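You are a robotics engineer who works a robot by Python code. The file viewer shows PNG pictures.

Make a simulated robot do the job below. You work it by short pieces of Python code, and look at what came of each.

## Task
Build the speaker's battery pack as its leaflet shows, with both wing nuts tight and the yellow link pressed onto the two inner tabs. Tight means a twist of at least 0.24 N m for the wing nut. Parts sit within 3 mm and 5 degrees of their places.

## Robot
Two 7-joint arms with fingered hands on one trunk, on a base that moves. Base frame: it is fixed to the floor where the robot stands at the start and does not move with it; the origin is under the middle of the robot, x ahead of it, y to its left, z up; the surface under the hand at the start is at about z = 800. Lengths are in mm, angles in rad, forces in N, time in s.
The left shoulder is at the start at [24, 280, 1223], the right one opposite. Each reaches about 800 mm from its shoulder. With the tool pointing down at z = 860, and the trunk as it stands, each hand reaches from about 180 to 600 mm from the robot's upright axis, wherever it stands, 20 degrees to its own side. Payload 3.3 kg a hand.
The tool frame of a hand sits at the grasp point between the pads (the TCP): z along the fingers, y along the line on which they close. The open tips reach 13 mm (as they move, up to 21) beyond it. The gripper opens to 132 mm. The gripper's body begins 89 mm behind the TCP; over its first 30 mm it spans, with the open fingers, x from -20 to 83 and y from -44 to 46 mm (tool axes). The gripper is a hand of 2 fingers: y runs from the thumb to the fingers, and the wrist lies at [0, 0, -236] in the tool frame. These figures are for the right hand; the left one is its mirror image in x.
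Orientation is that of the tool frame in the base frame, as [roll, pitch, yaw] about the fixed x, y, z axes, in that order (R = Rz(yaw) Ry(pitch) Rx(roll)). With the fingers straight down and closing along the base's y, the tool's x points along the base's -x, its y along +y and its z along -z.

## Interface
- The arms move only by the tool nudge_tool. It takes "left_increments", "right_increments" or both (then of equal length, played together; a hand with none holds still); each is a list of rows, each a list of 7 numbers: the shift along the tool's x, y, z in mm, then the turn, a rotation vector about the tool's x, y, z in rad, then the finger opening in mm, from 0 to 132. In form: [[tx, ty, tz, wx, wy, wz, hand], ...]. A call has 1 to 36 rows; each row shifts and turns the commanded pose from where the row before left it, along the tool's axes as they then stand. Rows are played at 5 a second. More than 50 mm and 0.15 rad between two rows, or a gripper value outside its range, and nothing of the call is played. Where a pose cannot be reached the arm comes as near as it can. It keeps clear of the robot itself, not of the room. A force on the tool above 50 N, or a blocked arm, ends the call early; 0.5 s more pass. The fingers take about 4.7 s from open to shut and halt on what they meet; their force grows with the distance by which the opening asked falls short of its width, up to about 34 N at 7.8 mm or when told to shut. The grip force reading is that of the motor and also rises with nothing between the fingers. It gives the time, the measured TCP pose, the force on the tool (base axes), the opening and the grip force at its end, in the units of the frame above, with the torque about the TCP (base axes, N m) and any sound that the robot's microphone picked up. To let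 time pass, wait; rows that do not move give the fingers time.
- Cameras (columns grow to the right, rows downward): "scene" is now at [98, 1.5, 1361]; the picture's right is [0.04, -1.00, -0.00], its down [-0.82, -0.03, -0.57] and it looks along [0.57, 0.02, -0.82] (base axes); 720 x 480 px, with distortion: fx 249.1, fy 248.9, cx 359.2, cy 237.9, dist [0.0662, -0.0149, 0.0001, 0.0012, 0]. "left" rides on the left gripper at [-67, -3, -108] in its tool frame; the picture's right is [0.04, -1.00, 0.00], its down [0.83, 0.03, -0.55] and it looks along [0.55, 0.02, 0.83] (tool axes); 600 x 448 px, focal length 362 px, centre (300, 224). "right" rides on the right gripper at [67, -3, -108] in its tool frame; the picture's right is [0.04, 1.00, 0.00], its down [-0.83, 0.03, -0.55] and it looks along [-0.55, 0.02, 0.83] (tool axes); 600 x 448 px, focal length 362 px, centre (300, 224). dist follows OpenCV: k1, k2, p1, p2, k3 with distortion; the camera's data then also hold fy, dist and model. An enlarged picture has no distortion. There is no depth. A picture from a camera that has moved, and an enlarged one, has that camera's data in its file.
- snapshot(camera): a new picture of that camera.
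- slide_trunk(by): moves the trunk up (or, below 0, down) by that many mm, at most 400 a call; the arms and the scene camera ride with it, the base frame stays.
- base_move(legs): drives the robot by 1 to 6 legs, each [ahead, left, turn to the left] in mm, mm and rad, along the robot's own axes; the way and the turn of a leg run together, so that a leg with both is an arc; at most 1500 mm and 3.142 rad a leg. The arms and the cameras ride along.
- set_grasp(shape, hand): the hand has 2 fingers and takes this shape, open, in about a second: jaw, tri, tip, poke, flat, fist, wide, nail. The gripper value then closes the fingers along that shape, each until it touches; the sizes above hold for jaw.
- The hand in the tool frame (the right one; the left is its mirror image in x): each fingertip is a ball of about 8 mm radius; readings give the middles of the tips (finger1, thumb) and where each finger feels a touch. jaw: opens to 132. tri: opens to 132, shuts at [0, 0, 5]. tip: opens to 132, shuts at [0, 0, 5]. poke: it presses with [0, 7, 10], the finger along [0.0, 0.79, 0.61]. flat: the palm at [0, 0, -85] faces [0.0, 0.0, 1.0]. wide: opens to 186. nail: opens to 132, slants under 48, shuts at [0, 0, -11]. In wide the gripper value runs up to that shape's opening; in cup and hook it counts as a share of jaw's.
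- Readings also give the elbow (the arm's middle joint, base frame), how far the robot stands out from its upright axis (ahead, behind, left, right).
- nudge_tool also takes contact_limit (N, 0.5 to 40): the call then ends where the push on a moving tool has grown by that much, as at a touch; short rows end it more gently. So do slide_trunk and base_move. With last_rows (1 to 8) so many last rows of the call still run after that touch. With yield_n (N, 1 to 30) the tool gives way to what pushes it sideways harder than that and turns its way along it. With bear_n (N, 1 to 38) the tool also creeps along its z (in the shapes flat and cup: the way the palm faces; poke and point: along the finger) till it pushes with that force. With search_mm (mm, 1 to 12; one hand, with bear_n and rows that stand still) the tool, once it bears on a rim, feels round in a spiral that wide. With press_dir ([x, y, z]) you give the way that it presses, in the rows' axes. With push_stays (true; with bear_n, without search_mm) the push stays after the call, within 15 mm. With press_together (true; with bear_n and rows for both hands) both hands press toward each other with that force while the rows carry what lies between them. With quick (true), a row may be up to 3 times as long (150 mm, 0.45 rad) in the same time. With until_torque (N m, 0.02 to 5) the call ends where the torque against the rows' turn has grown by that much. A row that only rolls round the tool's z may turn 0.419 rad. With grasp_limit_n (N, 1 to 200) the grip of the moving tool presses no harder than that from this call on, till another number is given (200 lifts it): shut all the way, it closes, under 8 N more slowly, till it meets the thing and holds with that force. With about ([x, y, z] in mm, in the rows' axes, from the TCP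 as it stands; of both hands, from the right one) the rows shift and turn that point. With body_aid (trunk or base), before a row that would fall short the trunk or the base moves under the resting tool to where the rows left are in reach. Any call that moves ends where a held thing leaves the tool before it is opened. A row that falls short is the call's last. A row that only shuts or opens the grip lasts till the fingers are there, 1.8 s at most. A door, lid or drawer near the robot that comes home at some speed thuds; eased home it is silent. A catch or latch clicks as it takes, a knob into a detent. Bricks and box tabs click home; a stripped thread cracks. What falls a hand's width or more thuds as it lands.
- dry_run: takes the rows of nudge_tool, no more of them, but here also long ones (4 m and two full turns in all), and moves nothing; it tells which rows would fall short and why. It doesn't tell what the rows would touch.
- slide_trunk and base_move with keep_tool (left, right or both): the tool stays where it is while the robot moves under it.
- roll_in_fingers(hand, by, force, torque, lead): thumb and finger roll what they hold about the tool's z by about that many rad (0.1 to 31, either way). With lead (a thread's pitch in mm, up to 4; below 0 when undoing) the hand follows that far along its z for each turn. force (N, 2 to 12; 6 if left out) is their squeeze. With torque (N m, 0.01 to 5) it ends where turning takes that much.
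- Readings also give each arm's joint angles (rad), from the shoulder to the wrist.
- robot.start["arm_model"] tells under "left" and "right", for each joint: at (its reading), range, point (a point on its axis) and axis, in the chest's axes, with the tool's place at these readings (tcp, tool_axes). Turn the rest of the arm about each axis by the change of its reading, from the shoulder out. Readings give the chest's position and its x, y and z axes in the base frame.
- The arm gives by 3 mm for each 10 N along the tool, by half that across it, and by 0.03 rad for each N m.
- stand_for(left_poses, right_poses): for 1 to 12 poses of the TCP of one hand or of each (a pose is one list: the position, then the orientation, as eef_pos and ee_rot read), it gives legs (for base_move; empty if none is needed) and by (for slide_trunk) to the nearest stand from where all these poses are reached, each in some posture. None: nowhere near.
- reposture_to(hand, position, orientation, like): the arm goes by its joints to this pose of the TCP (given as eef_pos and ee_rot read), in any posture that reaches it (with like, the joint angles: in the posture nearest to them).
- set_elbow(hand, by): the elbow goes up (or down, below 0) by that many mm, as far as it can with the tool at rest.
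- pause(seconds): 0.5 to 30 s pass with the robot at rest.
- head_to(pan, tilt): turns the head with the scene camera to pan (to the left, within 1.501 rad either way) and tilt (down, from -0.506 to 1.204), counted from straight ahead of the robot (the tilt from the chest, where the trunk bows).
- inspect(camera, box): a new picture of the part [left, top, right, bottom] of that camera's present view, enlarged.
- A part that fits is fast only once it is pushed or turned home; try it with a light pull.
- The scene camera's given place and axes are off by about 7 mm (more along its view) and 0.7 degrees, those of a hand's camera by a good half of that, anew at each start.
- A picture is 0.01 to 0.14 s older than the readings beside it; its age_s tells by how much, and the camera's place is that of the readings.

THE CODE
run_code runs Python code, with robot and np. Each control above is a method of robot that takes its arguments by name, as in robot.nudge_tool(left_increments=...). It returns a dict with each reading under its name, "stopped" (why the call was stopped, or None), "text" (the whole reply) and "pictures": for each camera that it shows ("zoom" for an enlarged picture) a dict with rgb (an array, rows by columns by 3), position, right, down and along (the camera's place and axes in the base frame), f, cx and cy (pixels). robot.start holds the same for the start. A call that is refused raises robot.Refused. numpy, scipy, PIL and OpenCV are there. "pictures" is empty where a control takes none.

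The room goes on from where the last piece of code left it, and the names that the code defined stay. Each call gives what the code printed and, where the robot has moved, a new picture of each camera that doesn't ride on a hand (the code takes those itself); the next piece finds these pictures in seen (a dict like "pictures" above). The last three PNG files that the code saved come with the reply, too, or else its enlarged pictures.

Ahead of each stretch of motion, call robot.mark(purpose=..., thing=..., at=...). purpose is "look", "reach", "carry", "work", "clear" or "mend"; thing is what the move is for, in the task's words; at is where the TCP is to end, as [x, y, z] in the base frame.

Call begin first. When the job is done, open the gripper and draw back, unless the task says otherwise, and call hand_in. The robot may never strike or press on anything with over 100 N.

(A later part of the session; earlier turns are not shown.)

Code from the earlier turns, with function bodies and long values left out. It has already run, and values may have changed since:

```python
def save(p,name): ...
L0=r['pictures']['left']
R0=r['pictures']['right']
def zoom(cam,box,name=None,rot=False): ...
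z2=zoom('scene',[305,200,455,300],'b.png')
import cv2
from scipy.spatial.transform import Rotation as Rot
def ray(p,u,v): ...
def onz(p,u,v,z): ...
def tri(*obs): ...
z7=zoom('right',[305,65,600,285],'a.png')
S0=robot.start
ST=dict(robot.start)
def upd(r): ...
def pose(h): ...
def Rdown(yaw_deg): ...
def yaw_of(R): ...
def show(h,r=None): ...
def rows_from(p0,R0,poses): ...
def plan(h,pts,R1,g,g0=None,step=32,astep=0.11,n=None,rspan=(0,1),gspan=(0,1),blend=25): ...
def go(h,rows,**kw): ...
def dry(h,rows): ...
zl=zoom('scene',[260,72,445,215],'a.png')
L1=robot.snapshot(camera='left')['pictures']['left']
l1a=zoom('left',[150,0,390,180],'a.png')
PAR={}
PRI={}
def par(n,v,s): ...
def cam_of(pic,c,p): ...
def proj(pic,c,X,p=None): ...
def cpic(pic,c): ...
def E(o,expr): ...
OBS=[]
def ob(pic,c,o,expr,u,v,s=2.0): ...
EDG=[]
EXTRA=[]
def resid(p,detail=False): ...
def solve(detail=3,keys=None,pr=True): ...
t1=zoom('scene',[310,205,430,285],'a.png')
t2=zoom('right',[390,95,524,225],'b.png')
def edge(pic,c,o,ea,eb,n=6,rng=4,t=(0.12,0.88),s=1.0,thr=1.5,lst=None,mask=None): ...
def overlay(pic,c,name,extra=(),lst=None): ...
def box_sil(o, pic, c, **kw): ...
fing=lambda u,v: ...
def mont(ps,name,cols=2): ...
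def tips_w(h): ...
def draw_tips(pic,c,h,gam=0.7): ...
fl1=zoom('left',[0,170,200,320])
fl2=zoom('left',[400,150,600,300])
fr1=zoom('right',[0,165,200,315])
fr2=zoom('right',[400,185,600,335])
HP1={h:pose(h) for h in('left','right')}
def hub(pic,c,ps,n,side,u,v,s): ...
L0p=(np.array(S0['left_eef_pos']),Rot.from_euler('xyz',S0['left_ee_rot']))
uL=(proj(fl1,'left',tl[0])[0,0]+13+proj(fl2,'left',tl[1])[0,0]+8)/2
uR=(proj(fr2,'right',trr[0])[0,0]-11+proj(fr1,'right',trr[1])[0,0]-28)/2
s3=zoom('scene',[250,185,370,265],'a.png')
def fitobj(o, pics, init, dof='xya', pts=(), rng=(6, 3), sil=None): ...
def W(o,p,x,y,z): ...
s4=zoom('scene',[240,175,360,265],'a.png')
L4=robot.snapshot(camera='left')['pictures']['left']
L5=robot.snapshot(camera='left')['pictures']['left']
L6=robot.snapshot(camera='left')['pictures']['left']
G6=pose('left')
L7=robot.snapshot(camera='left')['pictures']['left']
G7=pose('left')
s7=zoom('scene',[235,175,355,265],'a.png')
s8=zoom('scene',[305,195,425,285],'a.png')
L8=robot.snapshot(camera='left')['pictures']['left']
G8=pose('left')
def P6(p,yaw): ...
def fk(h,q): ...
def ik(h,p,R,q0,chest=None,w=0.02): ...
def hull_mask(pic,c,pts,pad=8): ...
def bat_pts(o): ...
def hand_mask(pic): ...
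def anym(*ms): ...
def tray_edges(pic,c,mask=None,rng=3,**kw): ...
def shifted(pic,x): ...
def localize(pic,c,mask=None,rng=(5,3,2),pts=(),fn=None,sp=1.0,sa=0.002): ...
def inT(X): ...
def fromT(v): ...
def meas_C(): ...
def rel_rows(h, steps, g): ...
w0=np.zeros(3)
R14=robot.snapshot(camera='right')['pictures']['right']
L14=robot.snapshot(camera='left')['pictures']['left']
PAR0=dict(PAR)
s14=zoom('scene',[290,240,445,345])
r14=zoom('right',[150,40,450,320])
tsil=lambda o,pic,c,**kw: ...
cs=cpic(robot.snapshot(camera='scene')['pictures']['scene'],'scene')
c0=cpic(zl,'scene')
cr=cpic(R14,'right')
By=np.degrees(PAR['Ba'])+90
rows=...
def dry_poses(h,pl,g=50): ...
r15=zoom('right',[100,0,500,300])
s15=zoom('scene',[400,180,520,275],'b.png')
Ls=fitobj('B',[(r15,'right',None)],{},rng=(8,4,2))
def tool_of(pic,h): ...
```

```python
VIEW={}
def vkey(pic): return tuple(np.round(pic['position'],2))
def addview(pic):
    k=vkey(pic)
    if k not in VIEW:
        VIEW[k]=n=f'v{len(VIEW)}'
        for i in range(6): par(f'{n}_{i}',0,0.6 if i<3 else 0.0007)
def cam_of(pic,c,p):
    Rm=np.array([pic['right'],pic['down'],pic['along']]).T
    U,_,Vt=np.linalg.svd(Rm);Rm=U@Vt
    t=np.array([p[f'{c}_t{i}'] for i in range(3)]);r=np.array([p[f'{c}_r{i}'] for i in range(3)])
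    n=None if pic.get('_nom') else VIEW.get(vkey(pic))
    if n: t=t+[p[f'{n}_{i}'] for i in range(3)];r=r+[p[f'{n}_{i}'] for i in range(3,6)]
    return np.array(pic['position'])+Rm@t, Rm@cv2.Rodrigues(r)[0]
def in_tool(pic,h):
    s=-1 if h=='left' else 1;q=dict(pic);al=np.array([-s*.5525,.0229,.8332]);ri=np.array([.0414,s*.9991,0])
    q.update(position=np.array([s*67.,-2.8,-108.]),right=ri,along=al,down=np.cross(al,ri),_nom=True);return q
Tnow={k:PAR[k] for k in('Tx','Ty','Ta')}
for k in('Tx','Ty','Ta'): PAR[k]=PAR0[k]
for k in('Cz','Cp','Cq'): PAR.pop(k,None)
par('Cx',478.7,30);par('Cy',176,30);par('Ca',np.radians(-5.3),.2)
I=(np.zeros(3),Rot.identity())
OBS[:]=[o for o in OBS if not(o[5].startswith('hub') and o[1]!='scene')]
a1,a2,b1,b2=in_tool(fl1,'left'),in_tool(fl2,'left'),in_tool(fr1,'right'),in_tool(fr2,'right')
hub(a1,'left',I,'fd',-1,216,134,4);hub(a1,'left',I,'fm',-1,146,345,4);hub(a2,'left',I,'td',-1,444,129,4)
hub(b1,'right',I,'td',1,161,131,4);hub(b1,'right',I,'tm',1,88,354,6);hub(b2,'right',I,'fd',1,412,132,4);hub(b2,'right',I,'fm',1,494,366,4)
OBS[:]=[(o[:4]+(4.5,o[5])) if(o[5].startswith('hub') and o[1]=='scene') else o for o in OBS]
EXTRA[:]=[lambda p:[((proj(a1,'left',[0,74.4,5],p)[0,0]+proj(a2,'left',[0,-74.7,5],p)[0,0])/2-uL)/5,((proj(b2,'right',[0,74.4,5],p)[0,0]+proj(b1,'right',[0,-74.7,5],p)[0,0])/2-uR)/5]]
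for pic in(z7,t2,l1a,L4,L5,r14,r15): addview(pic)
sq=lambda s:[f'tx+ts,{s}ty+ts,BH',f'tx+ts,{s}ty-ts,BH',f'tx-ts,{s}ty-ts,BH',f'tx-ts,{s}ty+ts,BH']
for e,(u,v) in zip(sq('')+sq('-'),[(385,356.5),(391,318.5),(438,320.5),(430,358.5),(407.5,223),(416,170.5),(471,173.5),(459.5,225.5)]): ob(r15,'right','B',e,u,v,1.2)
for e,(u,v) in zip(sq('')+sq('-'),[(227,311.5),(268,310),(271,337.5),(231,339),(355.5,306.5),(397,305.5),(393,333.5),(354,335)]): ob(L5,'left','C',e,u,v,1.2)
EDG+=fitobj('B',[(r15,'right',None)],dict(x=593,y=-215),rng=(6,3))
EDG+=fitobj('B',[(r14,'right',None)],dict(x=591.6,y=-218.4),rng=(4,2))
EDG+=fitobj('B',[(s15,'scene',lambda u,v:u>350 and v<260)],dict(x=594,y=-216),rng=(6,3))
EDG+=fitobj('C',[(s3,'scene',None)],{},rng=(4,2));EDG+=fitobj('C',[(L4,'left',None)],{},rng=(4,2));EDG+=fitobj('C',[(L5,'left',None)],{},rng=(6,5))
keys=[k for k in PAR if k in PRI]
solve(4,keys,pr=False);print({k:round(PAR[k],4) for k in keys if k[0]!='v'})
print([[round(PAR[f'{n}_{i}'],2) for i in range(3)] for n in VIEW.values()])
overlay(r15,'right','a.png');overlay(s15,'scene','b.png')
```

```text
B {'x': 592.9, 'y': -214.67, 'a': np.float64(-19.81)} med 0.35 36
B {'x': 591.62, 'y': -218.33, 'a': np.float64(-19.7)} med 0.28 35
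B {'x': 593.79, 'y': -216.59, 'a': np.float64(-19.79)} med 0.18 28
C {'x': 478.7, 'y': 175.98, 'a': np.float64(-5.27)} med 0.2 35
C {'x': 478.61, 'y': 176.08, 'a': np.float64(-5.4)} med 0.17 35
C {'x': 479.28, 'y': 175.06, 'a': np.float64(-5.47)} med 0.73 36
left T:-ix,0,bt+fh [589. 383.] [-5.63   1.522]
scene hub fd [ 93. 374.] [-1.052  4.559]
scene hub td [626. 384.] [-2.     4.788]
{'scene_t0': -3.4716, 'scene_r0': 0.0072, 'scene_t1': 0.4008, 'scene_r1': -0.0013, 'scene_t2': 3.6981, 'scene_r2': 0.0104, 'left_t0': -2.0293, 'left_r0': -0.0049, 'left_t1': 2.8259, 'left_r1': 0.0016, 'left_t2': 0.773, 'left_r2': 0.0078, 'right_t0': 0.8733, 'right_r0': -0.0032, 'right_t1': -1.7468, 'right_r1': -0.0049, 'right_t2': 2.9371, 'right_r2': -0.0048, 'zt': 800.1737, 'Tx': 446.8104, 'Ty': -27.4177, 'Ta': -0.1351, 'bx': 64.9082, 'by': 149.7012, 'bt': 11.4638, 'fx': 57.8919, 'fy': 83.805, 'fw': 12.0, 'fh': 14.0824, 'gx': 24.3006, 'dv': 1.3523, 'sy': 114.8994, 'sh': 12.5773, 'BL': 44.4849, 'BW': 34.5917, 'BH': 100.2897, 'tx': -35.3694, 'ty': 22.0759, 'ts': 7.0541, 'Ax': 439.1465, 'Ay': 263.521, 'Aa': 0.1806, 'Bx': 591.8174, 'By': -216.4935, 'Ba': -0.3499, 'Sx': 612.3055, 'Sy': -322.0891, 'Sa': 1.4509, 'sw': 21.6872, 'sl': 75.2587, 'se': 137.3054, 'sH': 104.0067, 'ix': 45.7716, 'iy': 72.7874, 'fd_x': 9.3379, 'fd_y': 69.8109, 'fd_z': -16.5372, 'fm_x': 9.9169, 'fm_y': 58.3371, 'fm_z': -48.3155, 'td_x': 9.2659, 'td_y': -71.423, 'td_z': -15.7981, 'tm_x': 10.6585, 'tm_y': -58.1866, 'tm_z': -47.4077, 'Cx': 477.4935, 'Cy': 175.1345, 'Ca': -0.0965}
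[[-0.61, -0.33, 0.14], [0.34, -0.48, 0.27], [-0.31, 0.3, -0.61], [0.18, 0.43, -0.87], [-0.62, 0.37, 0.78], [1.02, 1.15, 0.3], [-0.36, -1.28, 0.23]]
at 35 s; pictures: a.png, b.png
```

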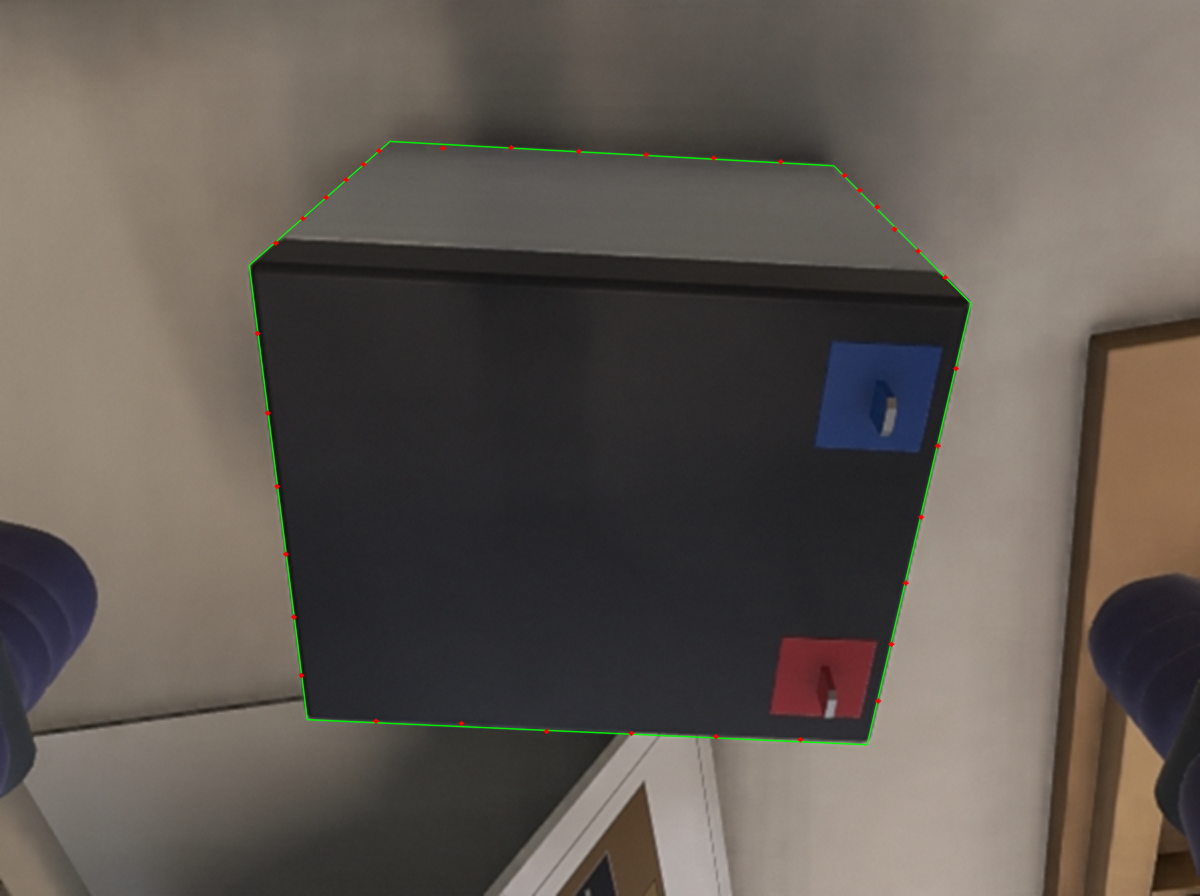

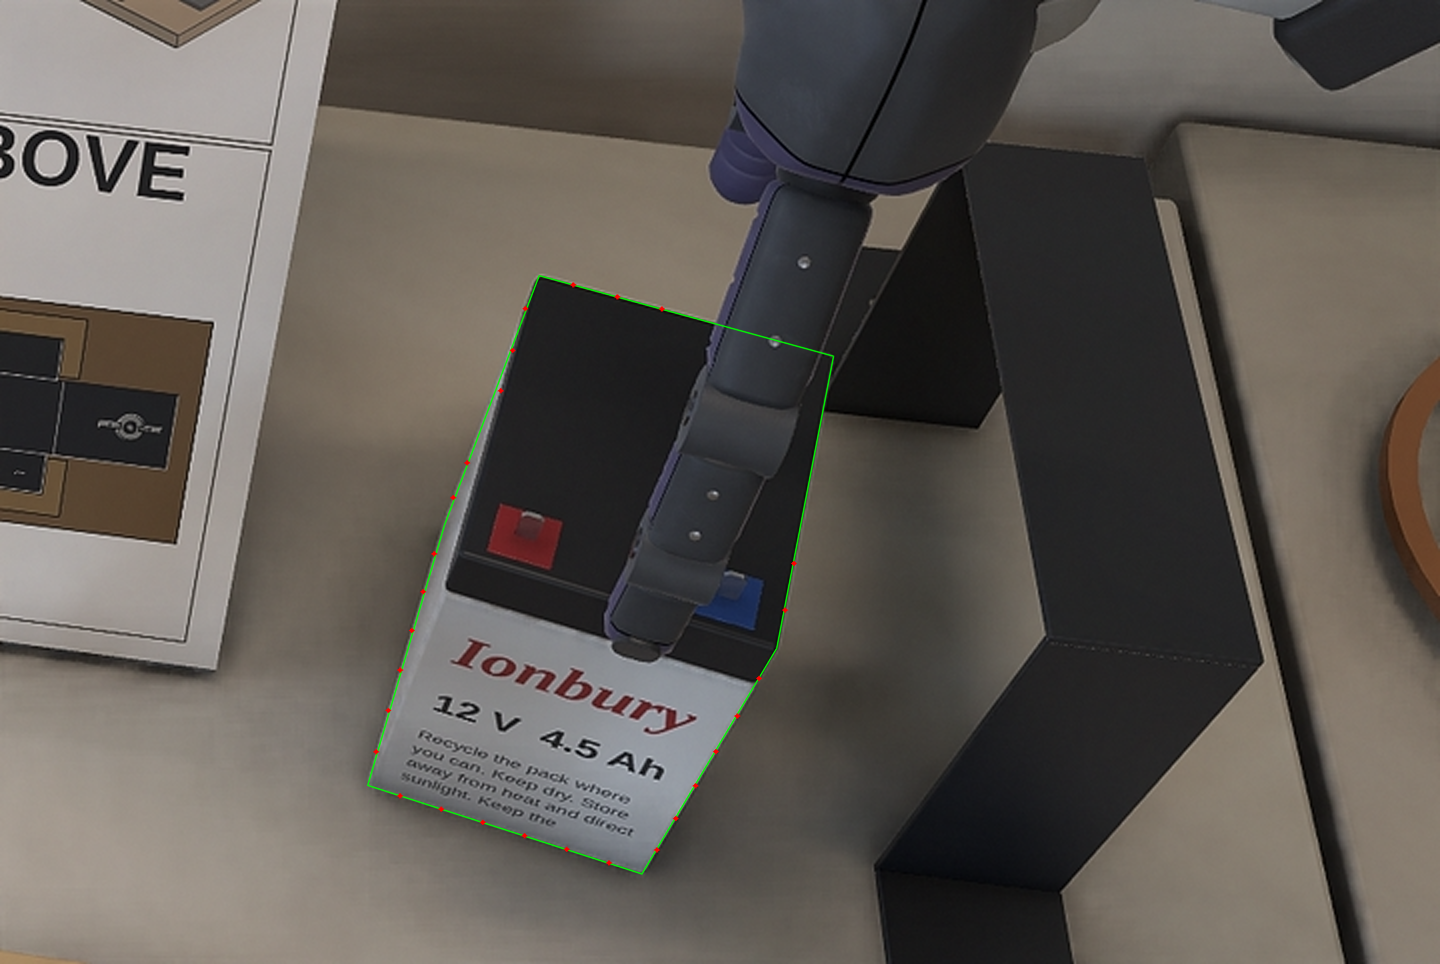

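```python
PAR1=dict(PAR)
def tcp_est(h,pic):
    p,R=pose(h);s=-1 if h=='left' else 1
    return (p+np.array(pic['position'])-R.apply([s*67,-2.8,-108]))/2
robot.mark(purpose='reach',thing='right battery',at=[592.5,-216,878])
r=go('right',plan('right',[[592.5,-216,878]],Rdown(70.1),106,g0=118,step=20),contact_limit=8)
R16=robot.snapshot(camera='right')['pictures']['right'];print(tcp_est('right',R16))
Ls=fitobj('B',[(R16,'right',None)],{},rng=(7,4,2));overlay(R16,'right','a.png',lst=Ls)
p,R=pose('right');print('centre in tool',R.inv().apply(E('B','0,0,73')(PAR)-R16['position'])+[67,-2.8,-108])
```

```text
right t 37.5 pos [ 590.6 -213.3  876.9] yaw 70.28 z [ 0.002 -0.002 -1.   ] F [-0.7, 0.0, -0.2] T [0.0, 0.01, -0.01] w 106.5 gf 0.1 tips [[0.3, 62.0, 4.4], [0.3, -61.6, 4.9]] stop None
[ 590.95  -214.141  877.313]
B {'x': 592.43, 'y': -216.6, 'a': np.float64(-19.81)} med 0.39 35
centre in tool [ 1.136 -1.595  4.558]
at 37 s; pictures: scene, a.png
```

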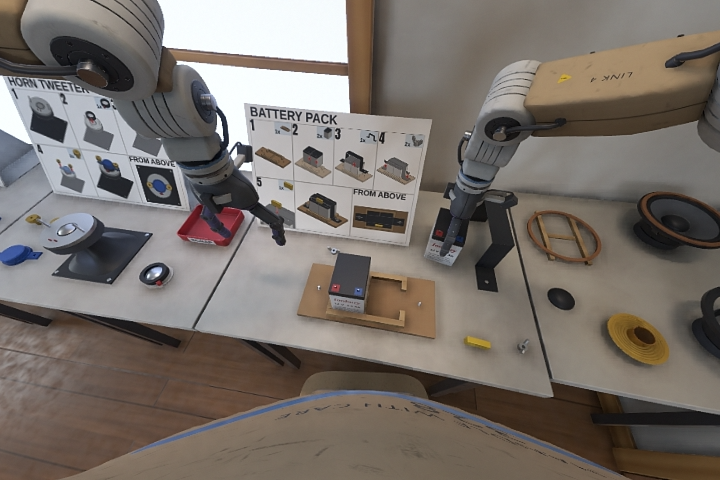

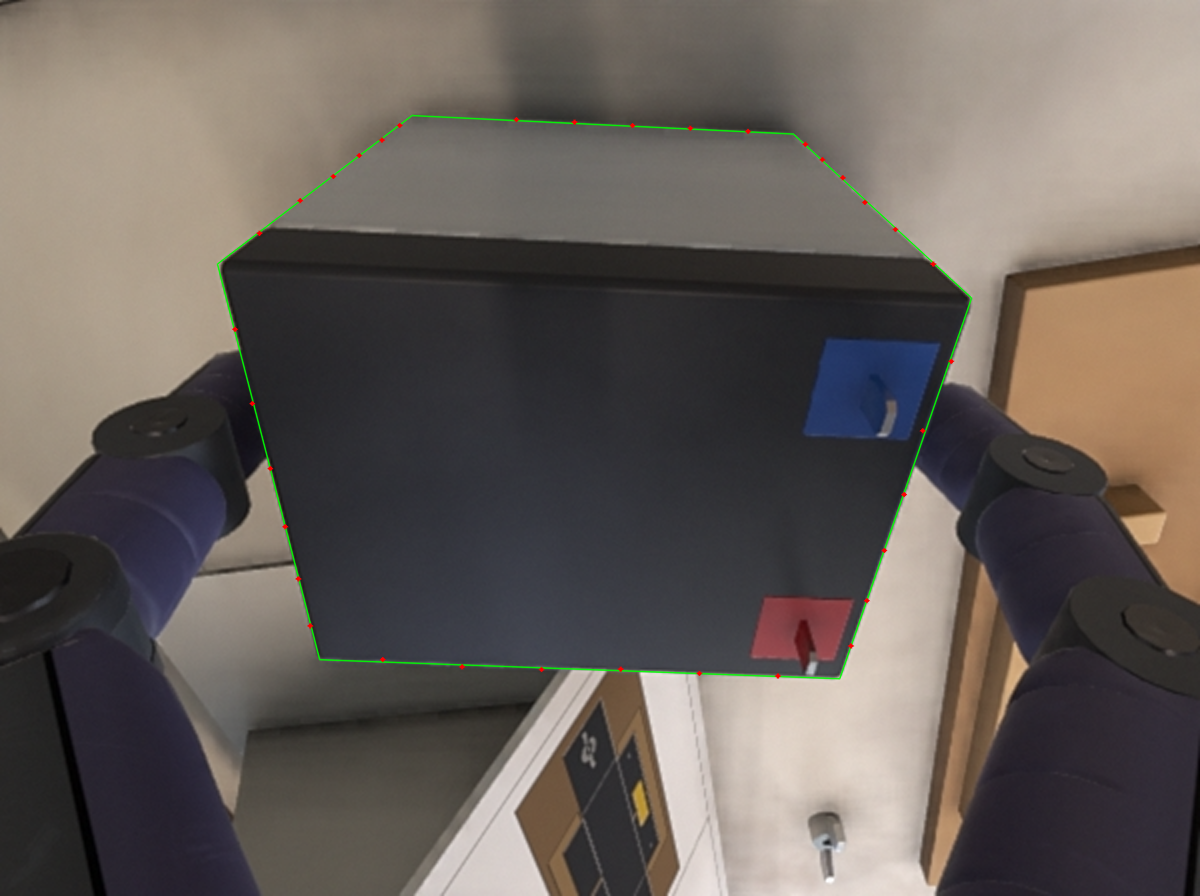

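```python
r=go('right',[[1.0,-1.3,0,0,0,0,100],[0,0,0,0,0,0,0]]);print(ST.get('right_touch'))
R17=robot.snapshot(camera='right')['pictures']['right'];G17=tcp_est('right',R17)
if ST['right_finger_force']>20 and 78<ST['right_gripper_width']<96:
    robot.mark(purpose='carry',thing='right battery',at=[442,-64,889])
    r=go('right',rel_rows('right',[([0,0,6],w0),([0,0,18],w0),([-3,0,34],w0),([-10,0,48],w0)],0));print(ST.get('right_touch'))
R18=robot.snapshot(camera='right')['pictures']['right'];G18=tcp_est('right',R18);mont([R17,R18],'b.png')
PAR.update(Dx=PAR['Bx']+G18[0]-G17[0],Dy=PAR['By']+G18[1]-G17[1],Dz=G18[2]-G17[2],Da=PAR['Ba'],Dp=0,Dq=0)
Ls=fitobj('D',[(R18,'right',None)],{},'xyzapq',rng=(7,4,2));overlay(R18,'right','a.png',lst=Ls)
p,R=pose('right');print('foot in tool',R.inv().apply(E('D','0,0,0')(PAR)-R18['position'])+[67,-2.8,-108])
```

```text
right t 39.3 pos [ 592.9 -216.3  877.2] yaw 70.28 z [ 0.    -0.001 -1.   ] F [0.3, 0.0, 0.4] T [0.03, 0.1, 0.02] w 81.3 gf 33.9 tips [[-0.8, 50.0, 5.7], [-0.1, -49.8, 4.5]] stop None
[[-1.3, 45.2, 5.6], [-0.6, -44.8, 3.7]]
right t 40.4 pos [ 582.6 -218.4  927.2] yaw 70.28 z [ 0.003  0.    -1.   ] F [-0.5, 0.1, -14.7] T [-0.03, -0.02, 0.02] w 81.3 gf 34.4 tips [[-0.8, 50.0, 5.7], [-0.1, -49.8, 4.5]] stop None
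[[-0.2, 45.6, 4.8], [0.5, -44.9, 4.4]]
D {'x': 584.23, 'y': -216.32, 'z': 50.17, 'a': np.float64(-19.96), 'p': np.float64(0.13), 'q': np.float64(-0.52)} med 0.23 35
foot in tool [ 0.301 -0.787 78.517]
at 40 s; pictures: scene, b.png, a.png
```

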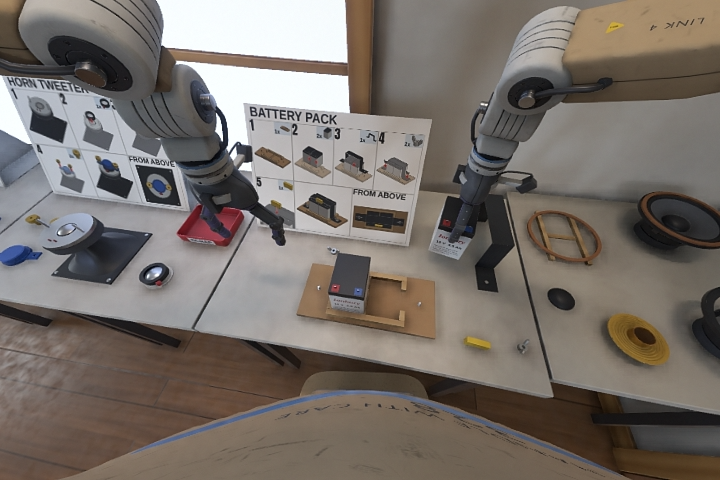

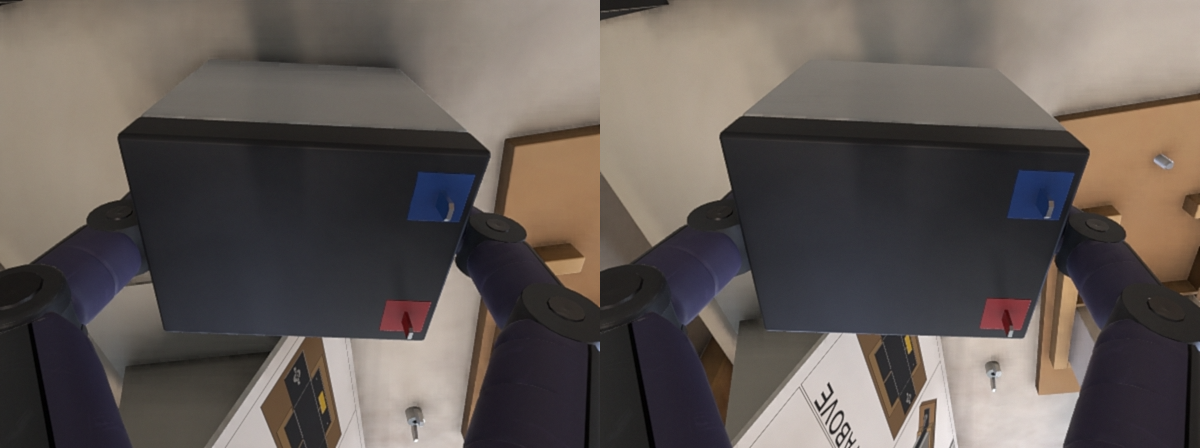

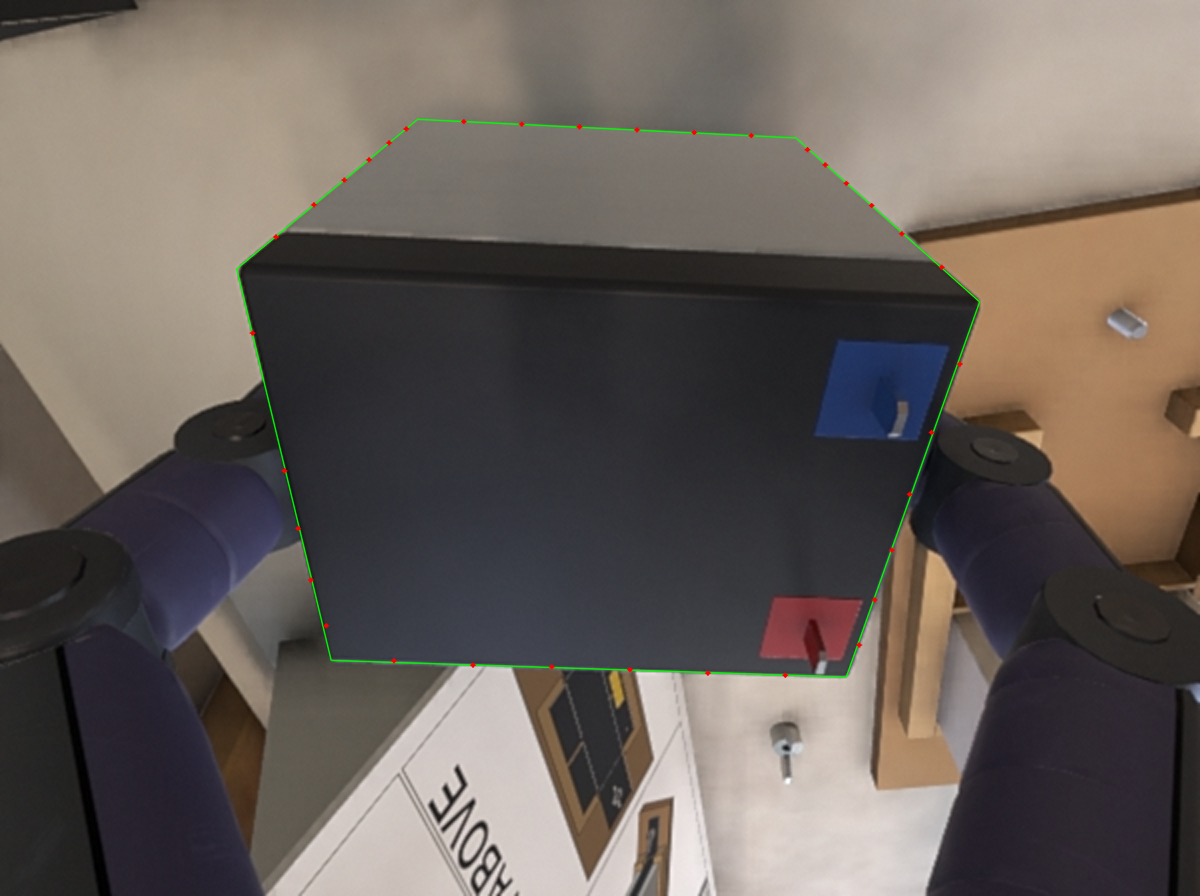

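```python
def setC():
    c0=E('T','0,37,0')(PAR);PAR.update(Cx=c0[0],Cy=c0[1],Cz=11.5,Ca=PAR['Ta'],Cp=0,Cq=0)
setC();s18=zoom('scene',[290,240,445,345])
fitobj('T',[(s18,'scene',hull_mask(s18,'scene',bat_pts('C')))],{},sil=tsil,rng=(4,2));setC();Tyaw=np.degrees(PAR['Ta'])
pk=E('T','-0.5,-39,0')(PAR);via=E('T','6,-62,0')(PAR)
rows=plan('right',[[via[0],via[1],925],[pk[0],pk[1],910]],Rdown(Tyaw+90.2),0,step=24,blend=25);dry('right',rows)
robot.mark(purpose='carry',thing='right battery',at=[pk[0],pk[1]+2,890])
r=go('right',rows)
def top_edges(o,pic,c,**kw):
    for a,b in(('BL,BW','BL,-BW'),('-BL,BW','-BL,-BW')): edge(pic,c,o,a+',BH',b+',BH',**kw)
def D_sil(o,pic,c,**kw):
    if c=='right':
        top_edges(o,pic,c,**kw);edge(pic,c,o,'BL,-BW,0','-BL,-BW,0',**kw)
        for s in('','-'): edge(pic,c,o,s+'BL,-BW,0',s+'BL,-BW,BH',**kw)
    else:
        edge(pic,c,o,'BL,-BW,0','-BL,-BW,0',**kw) if 0 else None
        edge(pic,c,o,'-BL,BW,0','-BL,-BW,0',n=10,**kw);edge(pic,c,o,'BL,-BW,BH','-BL,-BW,BH',**kw)
        for s in('','-'): edge(pic,c,o,f'-BL,{s}BW,0',f'-BL,{s}BW,BH-14',**kw)
def meas_D():
    p,R=pose('right');PAR.update(Dx=p[0]+.5,Dy=p[1],Dz=p[2]-878.5,Da=np.radians(yaw_of(R)-90.2),Dp=0,Dq=0)
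    s=zoom('scene',[290,240,445,345]);l=zoom('right',[60,0,540,358])
    mk=lambda pic,c:anym(hull_mask(pic,c,bat_pts('C')),hull_mask(pic,c,bat_pts('D')),hand_mask(pic))
    s=localize(s,'scene',mk(s,'scene'));l=localize(l,'right',mk(l,'right'))
    for pics in([(l,'right',None)],[(s,'scene',None),(l,'right',None)]):
        Ls=fitobj('D',pics,{},'xyzapq',rng=(8,4,2),sil=D_sil);print('bottom centre in tray',inT(E('D','0,0,0')(PAR)),'dyaw',np.degrees(PAR['Da']-PAR['Ta']))
    overlay(s,'scene','a.png',lst=Ls+s['_L']);overlay(l,'right','b.png',lst=Ls+l['_L'])
    return s,l
s19,r19=meas_D()
```

```text
T {'x': 446.97, 'y': -26.49, 'a': np.float64(-7.75)} med 0.15 63
every row is in reach
right fingertips at the last pose, as now bent (base frame): [[393.0, -56.0, 904.0], [492.0, -69.0, 904.0]]
right t 43.6 pos [443.3 -62.6 908. ] yaw 82.54 z [-0.007  0.004 -1.   ] F [-0.1, -0.8, -13.7] T [-0.04, -0.01, 0.02] w 81.3 gf 33.8 tips [[-0.8, 50.0, 5.7], [-0.1, -49.8, 4.5]] stop None
loc scene [ 0.13 -0.03 -0.03] [ 0.1 -0.   0.3] med 0.17 42
loc right [0.31 0.89 0.12] [ 0.4 -0.2 -0.6] med 0.12 7
D {'x': 441.21, 'y': -61.43, 'z': 28.52, 'a': np.float64(-7.45), 'p': np.float64(0.34), 'q': np.float64(1.09)} med 0.2 25
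bottom centre in tray [ -0.995 -35.391  28.521] dyaw 0.3061746150329775
D {'x': 441.29, 'y': -61.64, 'z': 30.4, 'a': np.float64(-7.84), 'p': np.float64(-0.03), 'q': np.float64(0.34)} med 0.27 57
bottom centre in tray [ -0.89  -35.594  30.403] dyaw -0.09330891745924336
at 44 s; pictures: scene, a.png, b.png
```

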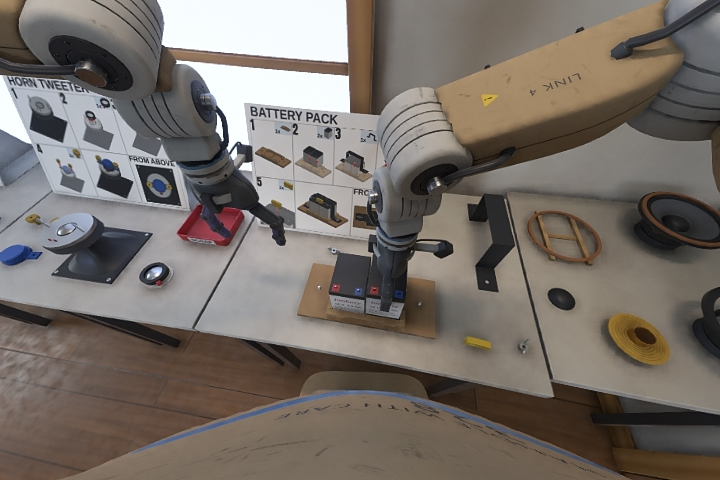

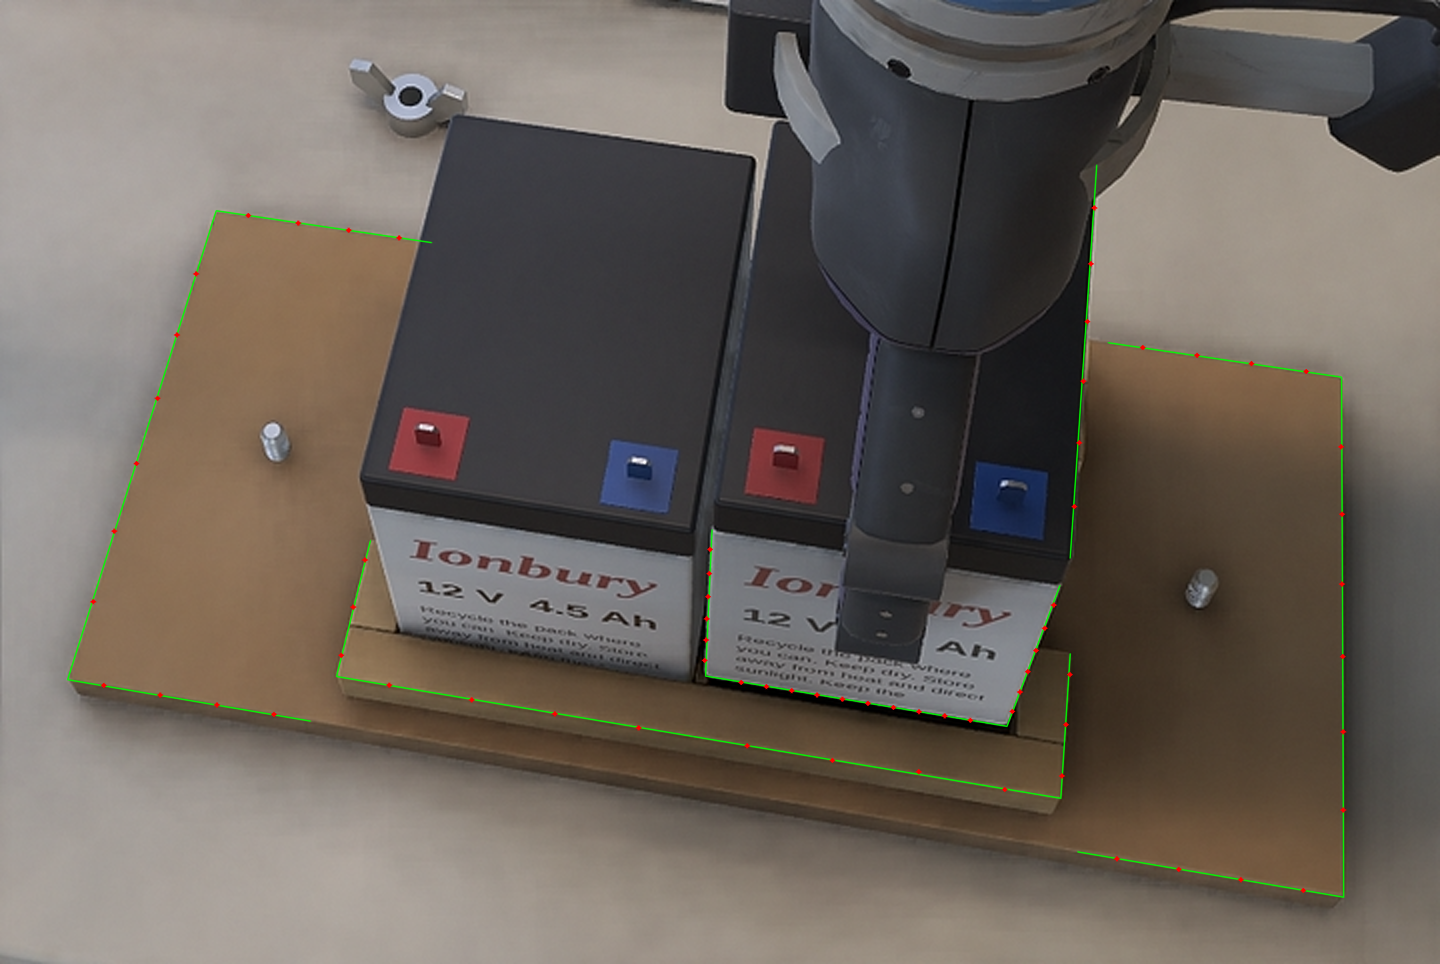

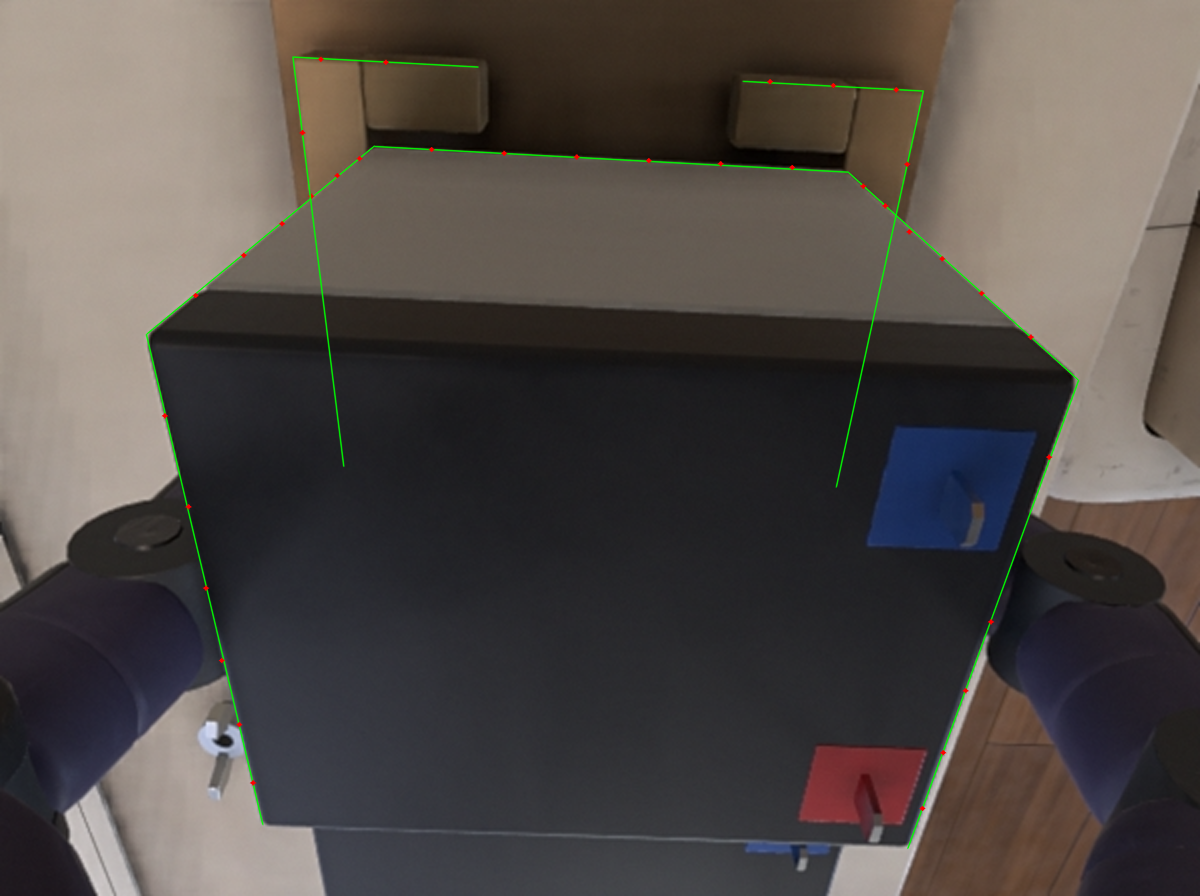

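```python
d=fromT([0.9,-1.2,0])
r=go('right',rel_rows('right',[(d*.6+[0,0,-2],w0),(d+[0,0,-3.6],w0)],0))
s20,r20=meas_D()
```

```text
right t 44.2 pos [443.5 -64.2 905.4] yaw 82.43 z [-0.007  0.004 -1.   ] F [-0.2, -0.9, -14.5] T [-0.01, 0.01, 0.02] w 81.3 gf 34.0 tips [[-0.8, 50.0, 5.7], [-0.1, -49.8, 4.5]] stop None
loc scene [ 0.14  0.   -0.01] [0.1 0.1 0.3] med 0.14 41
loc right [ 0.31  1.34 -2.36] [ 0.3 -0.2 -0.3] med 0.25 7
D {'x': 443.58, 'y': -63.43, 'z': 27.62, 'a': np.float64(-6.28), 'p': np.float64(-0.29), 'q': np.float64(0.26)} med 0.26 22
bottom centre in tray [  1.621 -37.056  27.62 ] dyaw 1.4733201001683902
D {'x': 442.51, 'y': -63.32, 'z': 25.22, 'a': np.float64(-7.85), 'p': np.float64(-0.01), 'q': np.float64(0.3)} med 0.59 52
bottom centre in tray [  0.546 -37.09   25.223] dyaw -0.10240569311439066
at 44 s; pictures: scene, a.png, b.png
```

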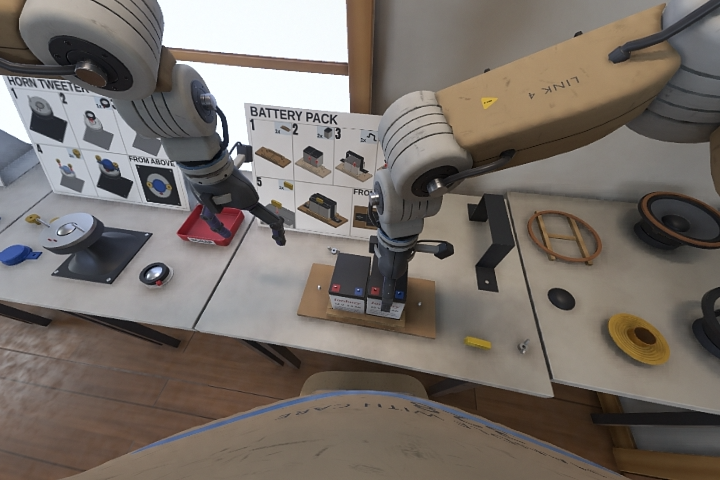

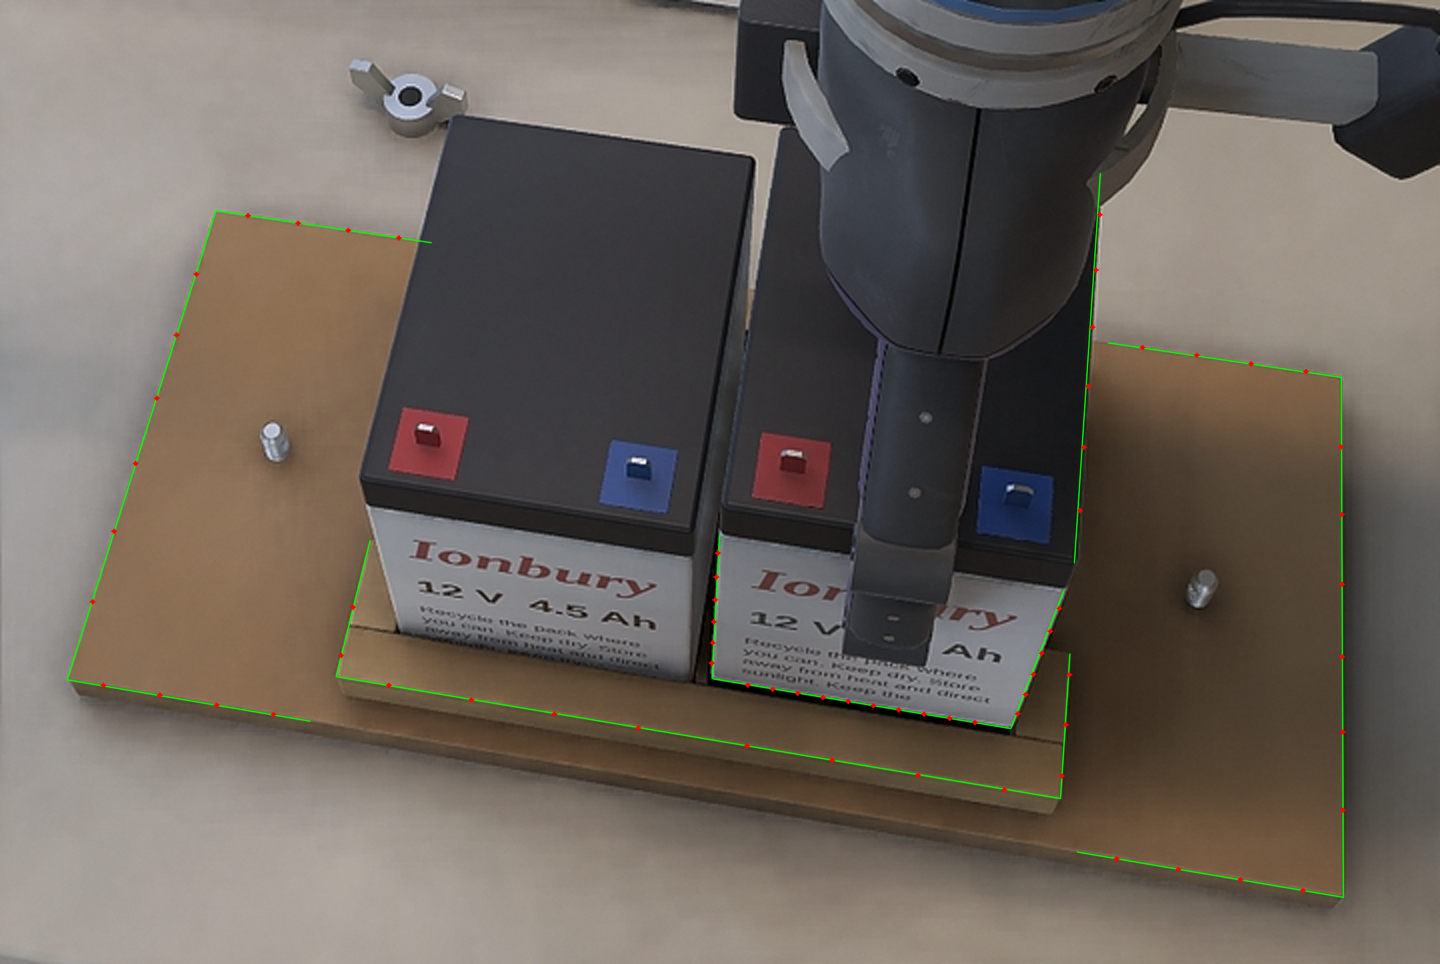

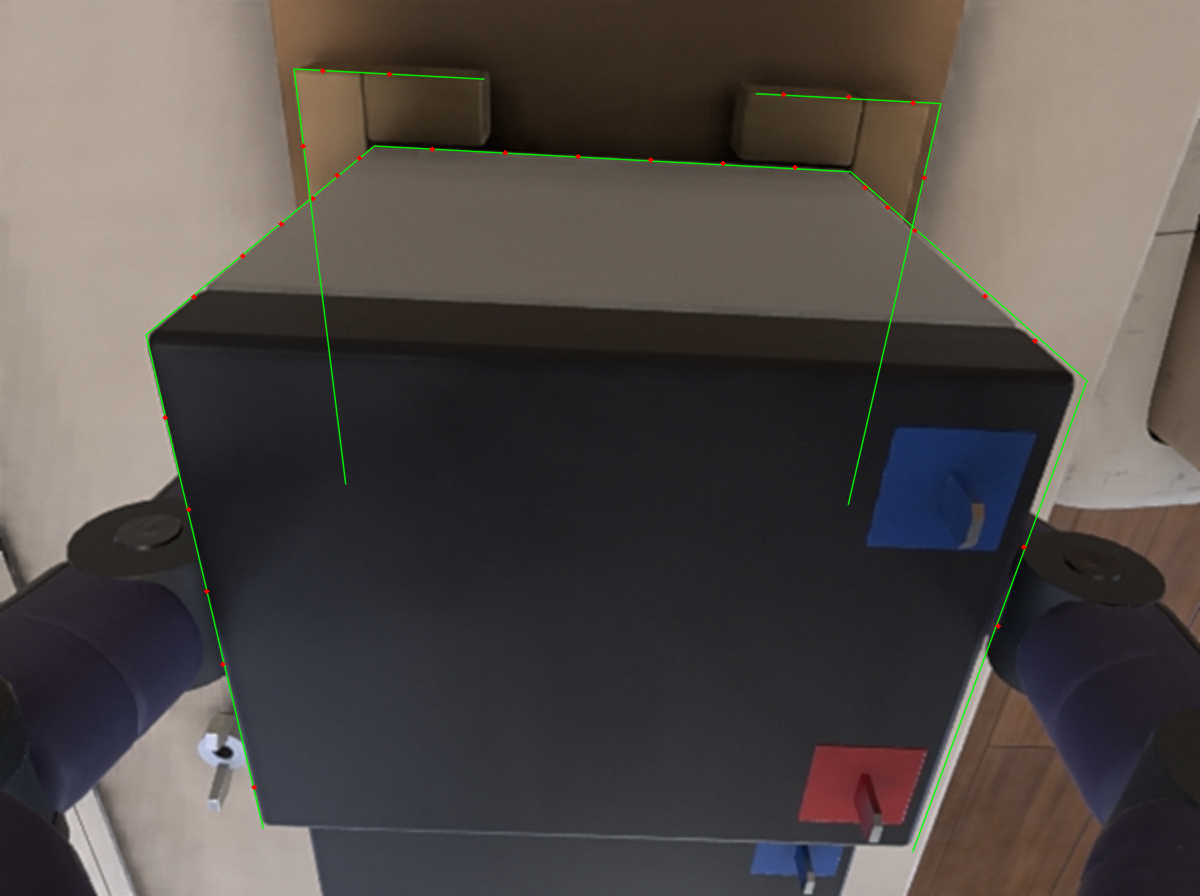

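```python
d=fromT([0,0.2,0])
r=go('right',rel_rows('right',[(d+[0,0,-z],w0) for z in(1.5,3.5,6.5,10,13,15,17,19,21)],0),contact_limit=9)
R21=robot.snapshot(camera='right')['pictures']['right'];save(R21,'b.png');s21=zoom('scene',[290,240,445,345],'a.png')
```

```text
right t 46.6 pos [443.4 -65.2 891.1] yaw 82.54 z [-0.001  0.001 -1.   ] F [0.1, 0.0, -13.1] T [-0.01, -0.04, 0.0] w 81.3 gf 34.0 tips [[-0.8, 50.0, 5.7], [-0.1, -49.8, 4.5]] stop stopped in row 9 (right hand): the force on the tool changed by as much as was asked; the commanded pose now lies on the row's line, as far along as the tool got
at 47 s; pictures: scene, b.png, a.png
```

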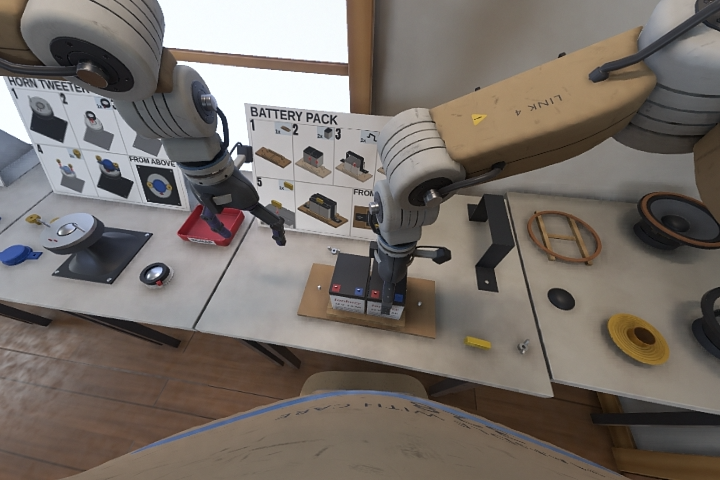

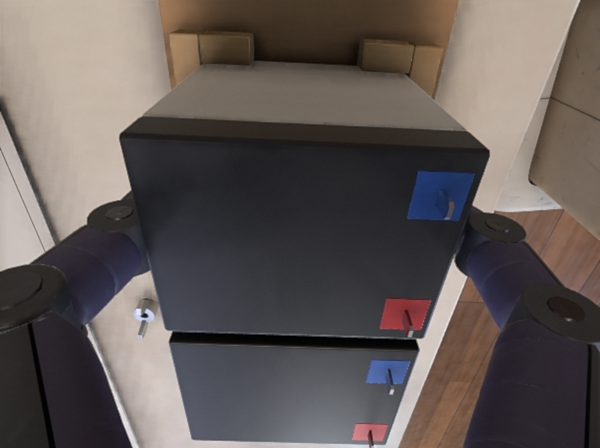

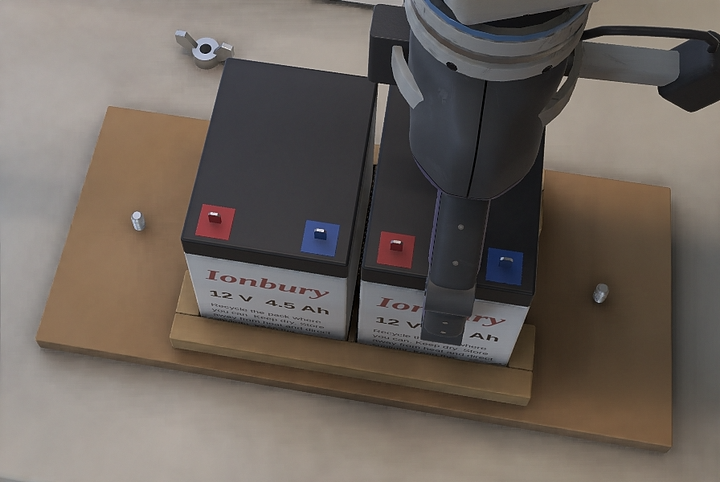

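```python
def strap_sil(o,pic,c,**kw):
    for s in('','-'):
        edge(pic,c,o,f'{s}sw,-sl,sH',f'{s}sw,sl,sH',n=8,**kw)
        edge(pic,c,o,f'{s}sw,sl+3,1.5',f'{s}sw,se,1.5',n=5,**kw)
        edge(pic,c,o,f'{s}sw,sl,3',f'{s}sw,sl,sH',n=5,**kw)
    edge(pic,c,o,'-sw,se,0.5','sw,se,0.5',n=5,**kw);edge(pic,c,o,'-sw,-sl,sH','sw,-sl,sH',n=5,**kw)
s21=zoom('scene',[420,185,590,298]);Ls=fitobj('S',[(s21,'scene',None)],{},sil=strap_sil,rng=(5,3));overlay(s21,'scene','a.png',lst=Ls)
robot.mark(purpose='clear',thing='right battery',at=[443,-65,950])
r=go('right',[[0,0,0.8,0,0,0,90],[0,0,0,0,0,0,108]])
p,R=pose('right');Sy=np.degrees(PAR['Sa'])
rows=plan('right',[[p[0],p[1],962],[PAR['Sx'],PAR['Sy'],940]],Rdown(Sy),132,g0=108,step=34,blend=25);dry('right',rows)
if ST['right_gripper_width']>100:
    robot.mark(purpose='reach',thing='strap',at=[PAR['Sx'],PAR['Sy'],895])
    r=go('right',rows)
    r=upd(robot.set_grasp(shape='wide',hand='right'));show('right')
R22=robot.snapshot(camera='right')['pictures']['right'];save(R22,'b.png')
```

```text
S {'x': 612.35, 'y': -321.59, 'a': np.float64(83.1)} med 1.16 46
right t 48.0 pos [443.4 -63.5 889.6] yaw 82.43 z [-0.003  0.001 -1.   ] F [0.9, 0.6, 0.4] T [0.01, 0.03, -0.01] w 107.1 gf 0.1 tips [[-0.1, 61.9, 5.7], [0.8, -63.2, 5.1]] stop None
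every row is in reach
right fingertips at the last pose, as now bent (base frame): [[550.0, -315.0, 933.0], [674.0, -330.0, 934.0]]
right t 51.7 pos [ 611.4 -321.5  940. ] yaw 83.06 z [ 0.    -0.003 -1.   ] F [0.0, 0.3, -0.4] T [0.01, -0.01, -0.02] w 129.9 gf 0.1 tips [[0.2, 73.8, 4.8], [0.1, -74.8, 3.6]] stop None
right t 52.6 pos [ 611.4 -321.7  940. ] yaw 83.06 z [ 0.    -0.003 -1.   ] F [0.1, 0.0, -0.3] T [-0.05, -0.01, 0.01] w 185.4 gf 0.0 tips [[-0.7, 102.9, -12.3], [0.2, -100.6, -15.6]] stop None
at 53 s; pictures: scene, a.png, b.png
```

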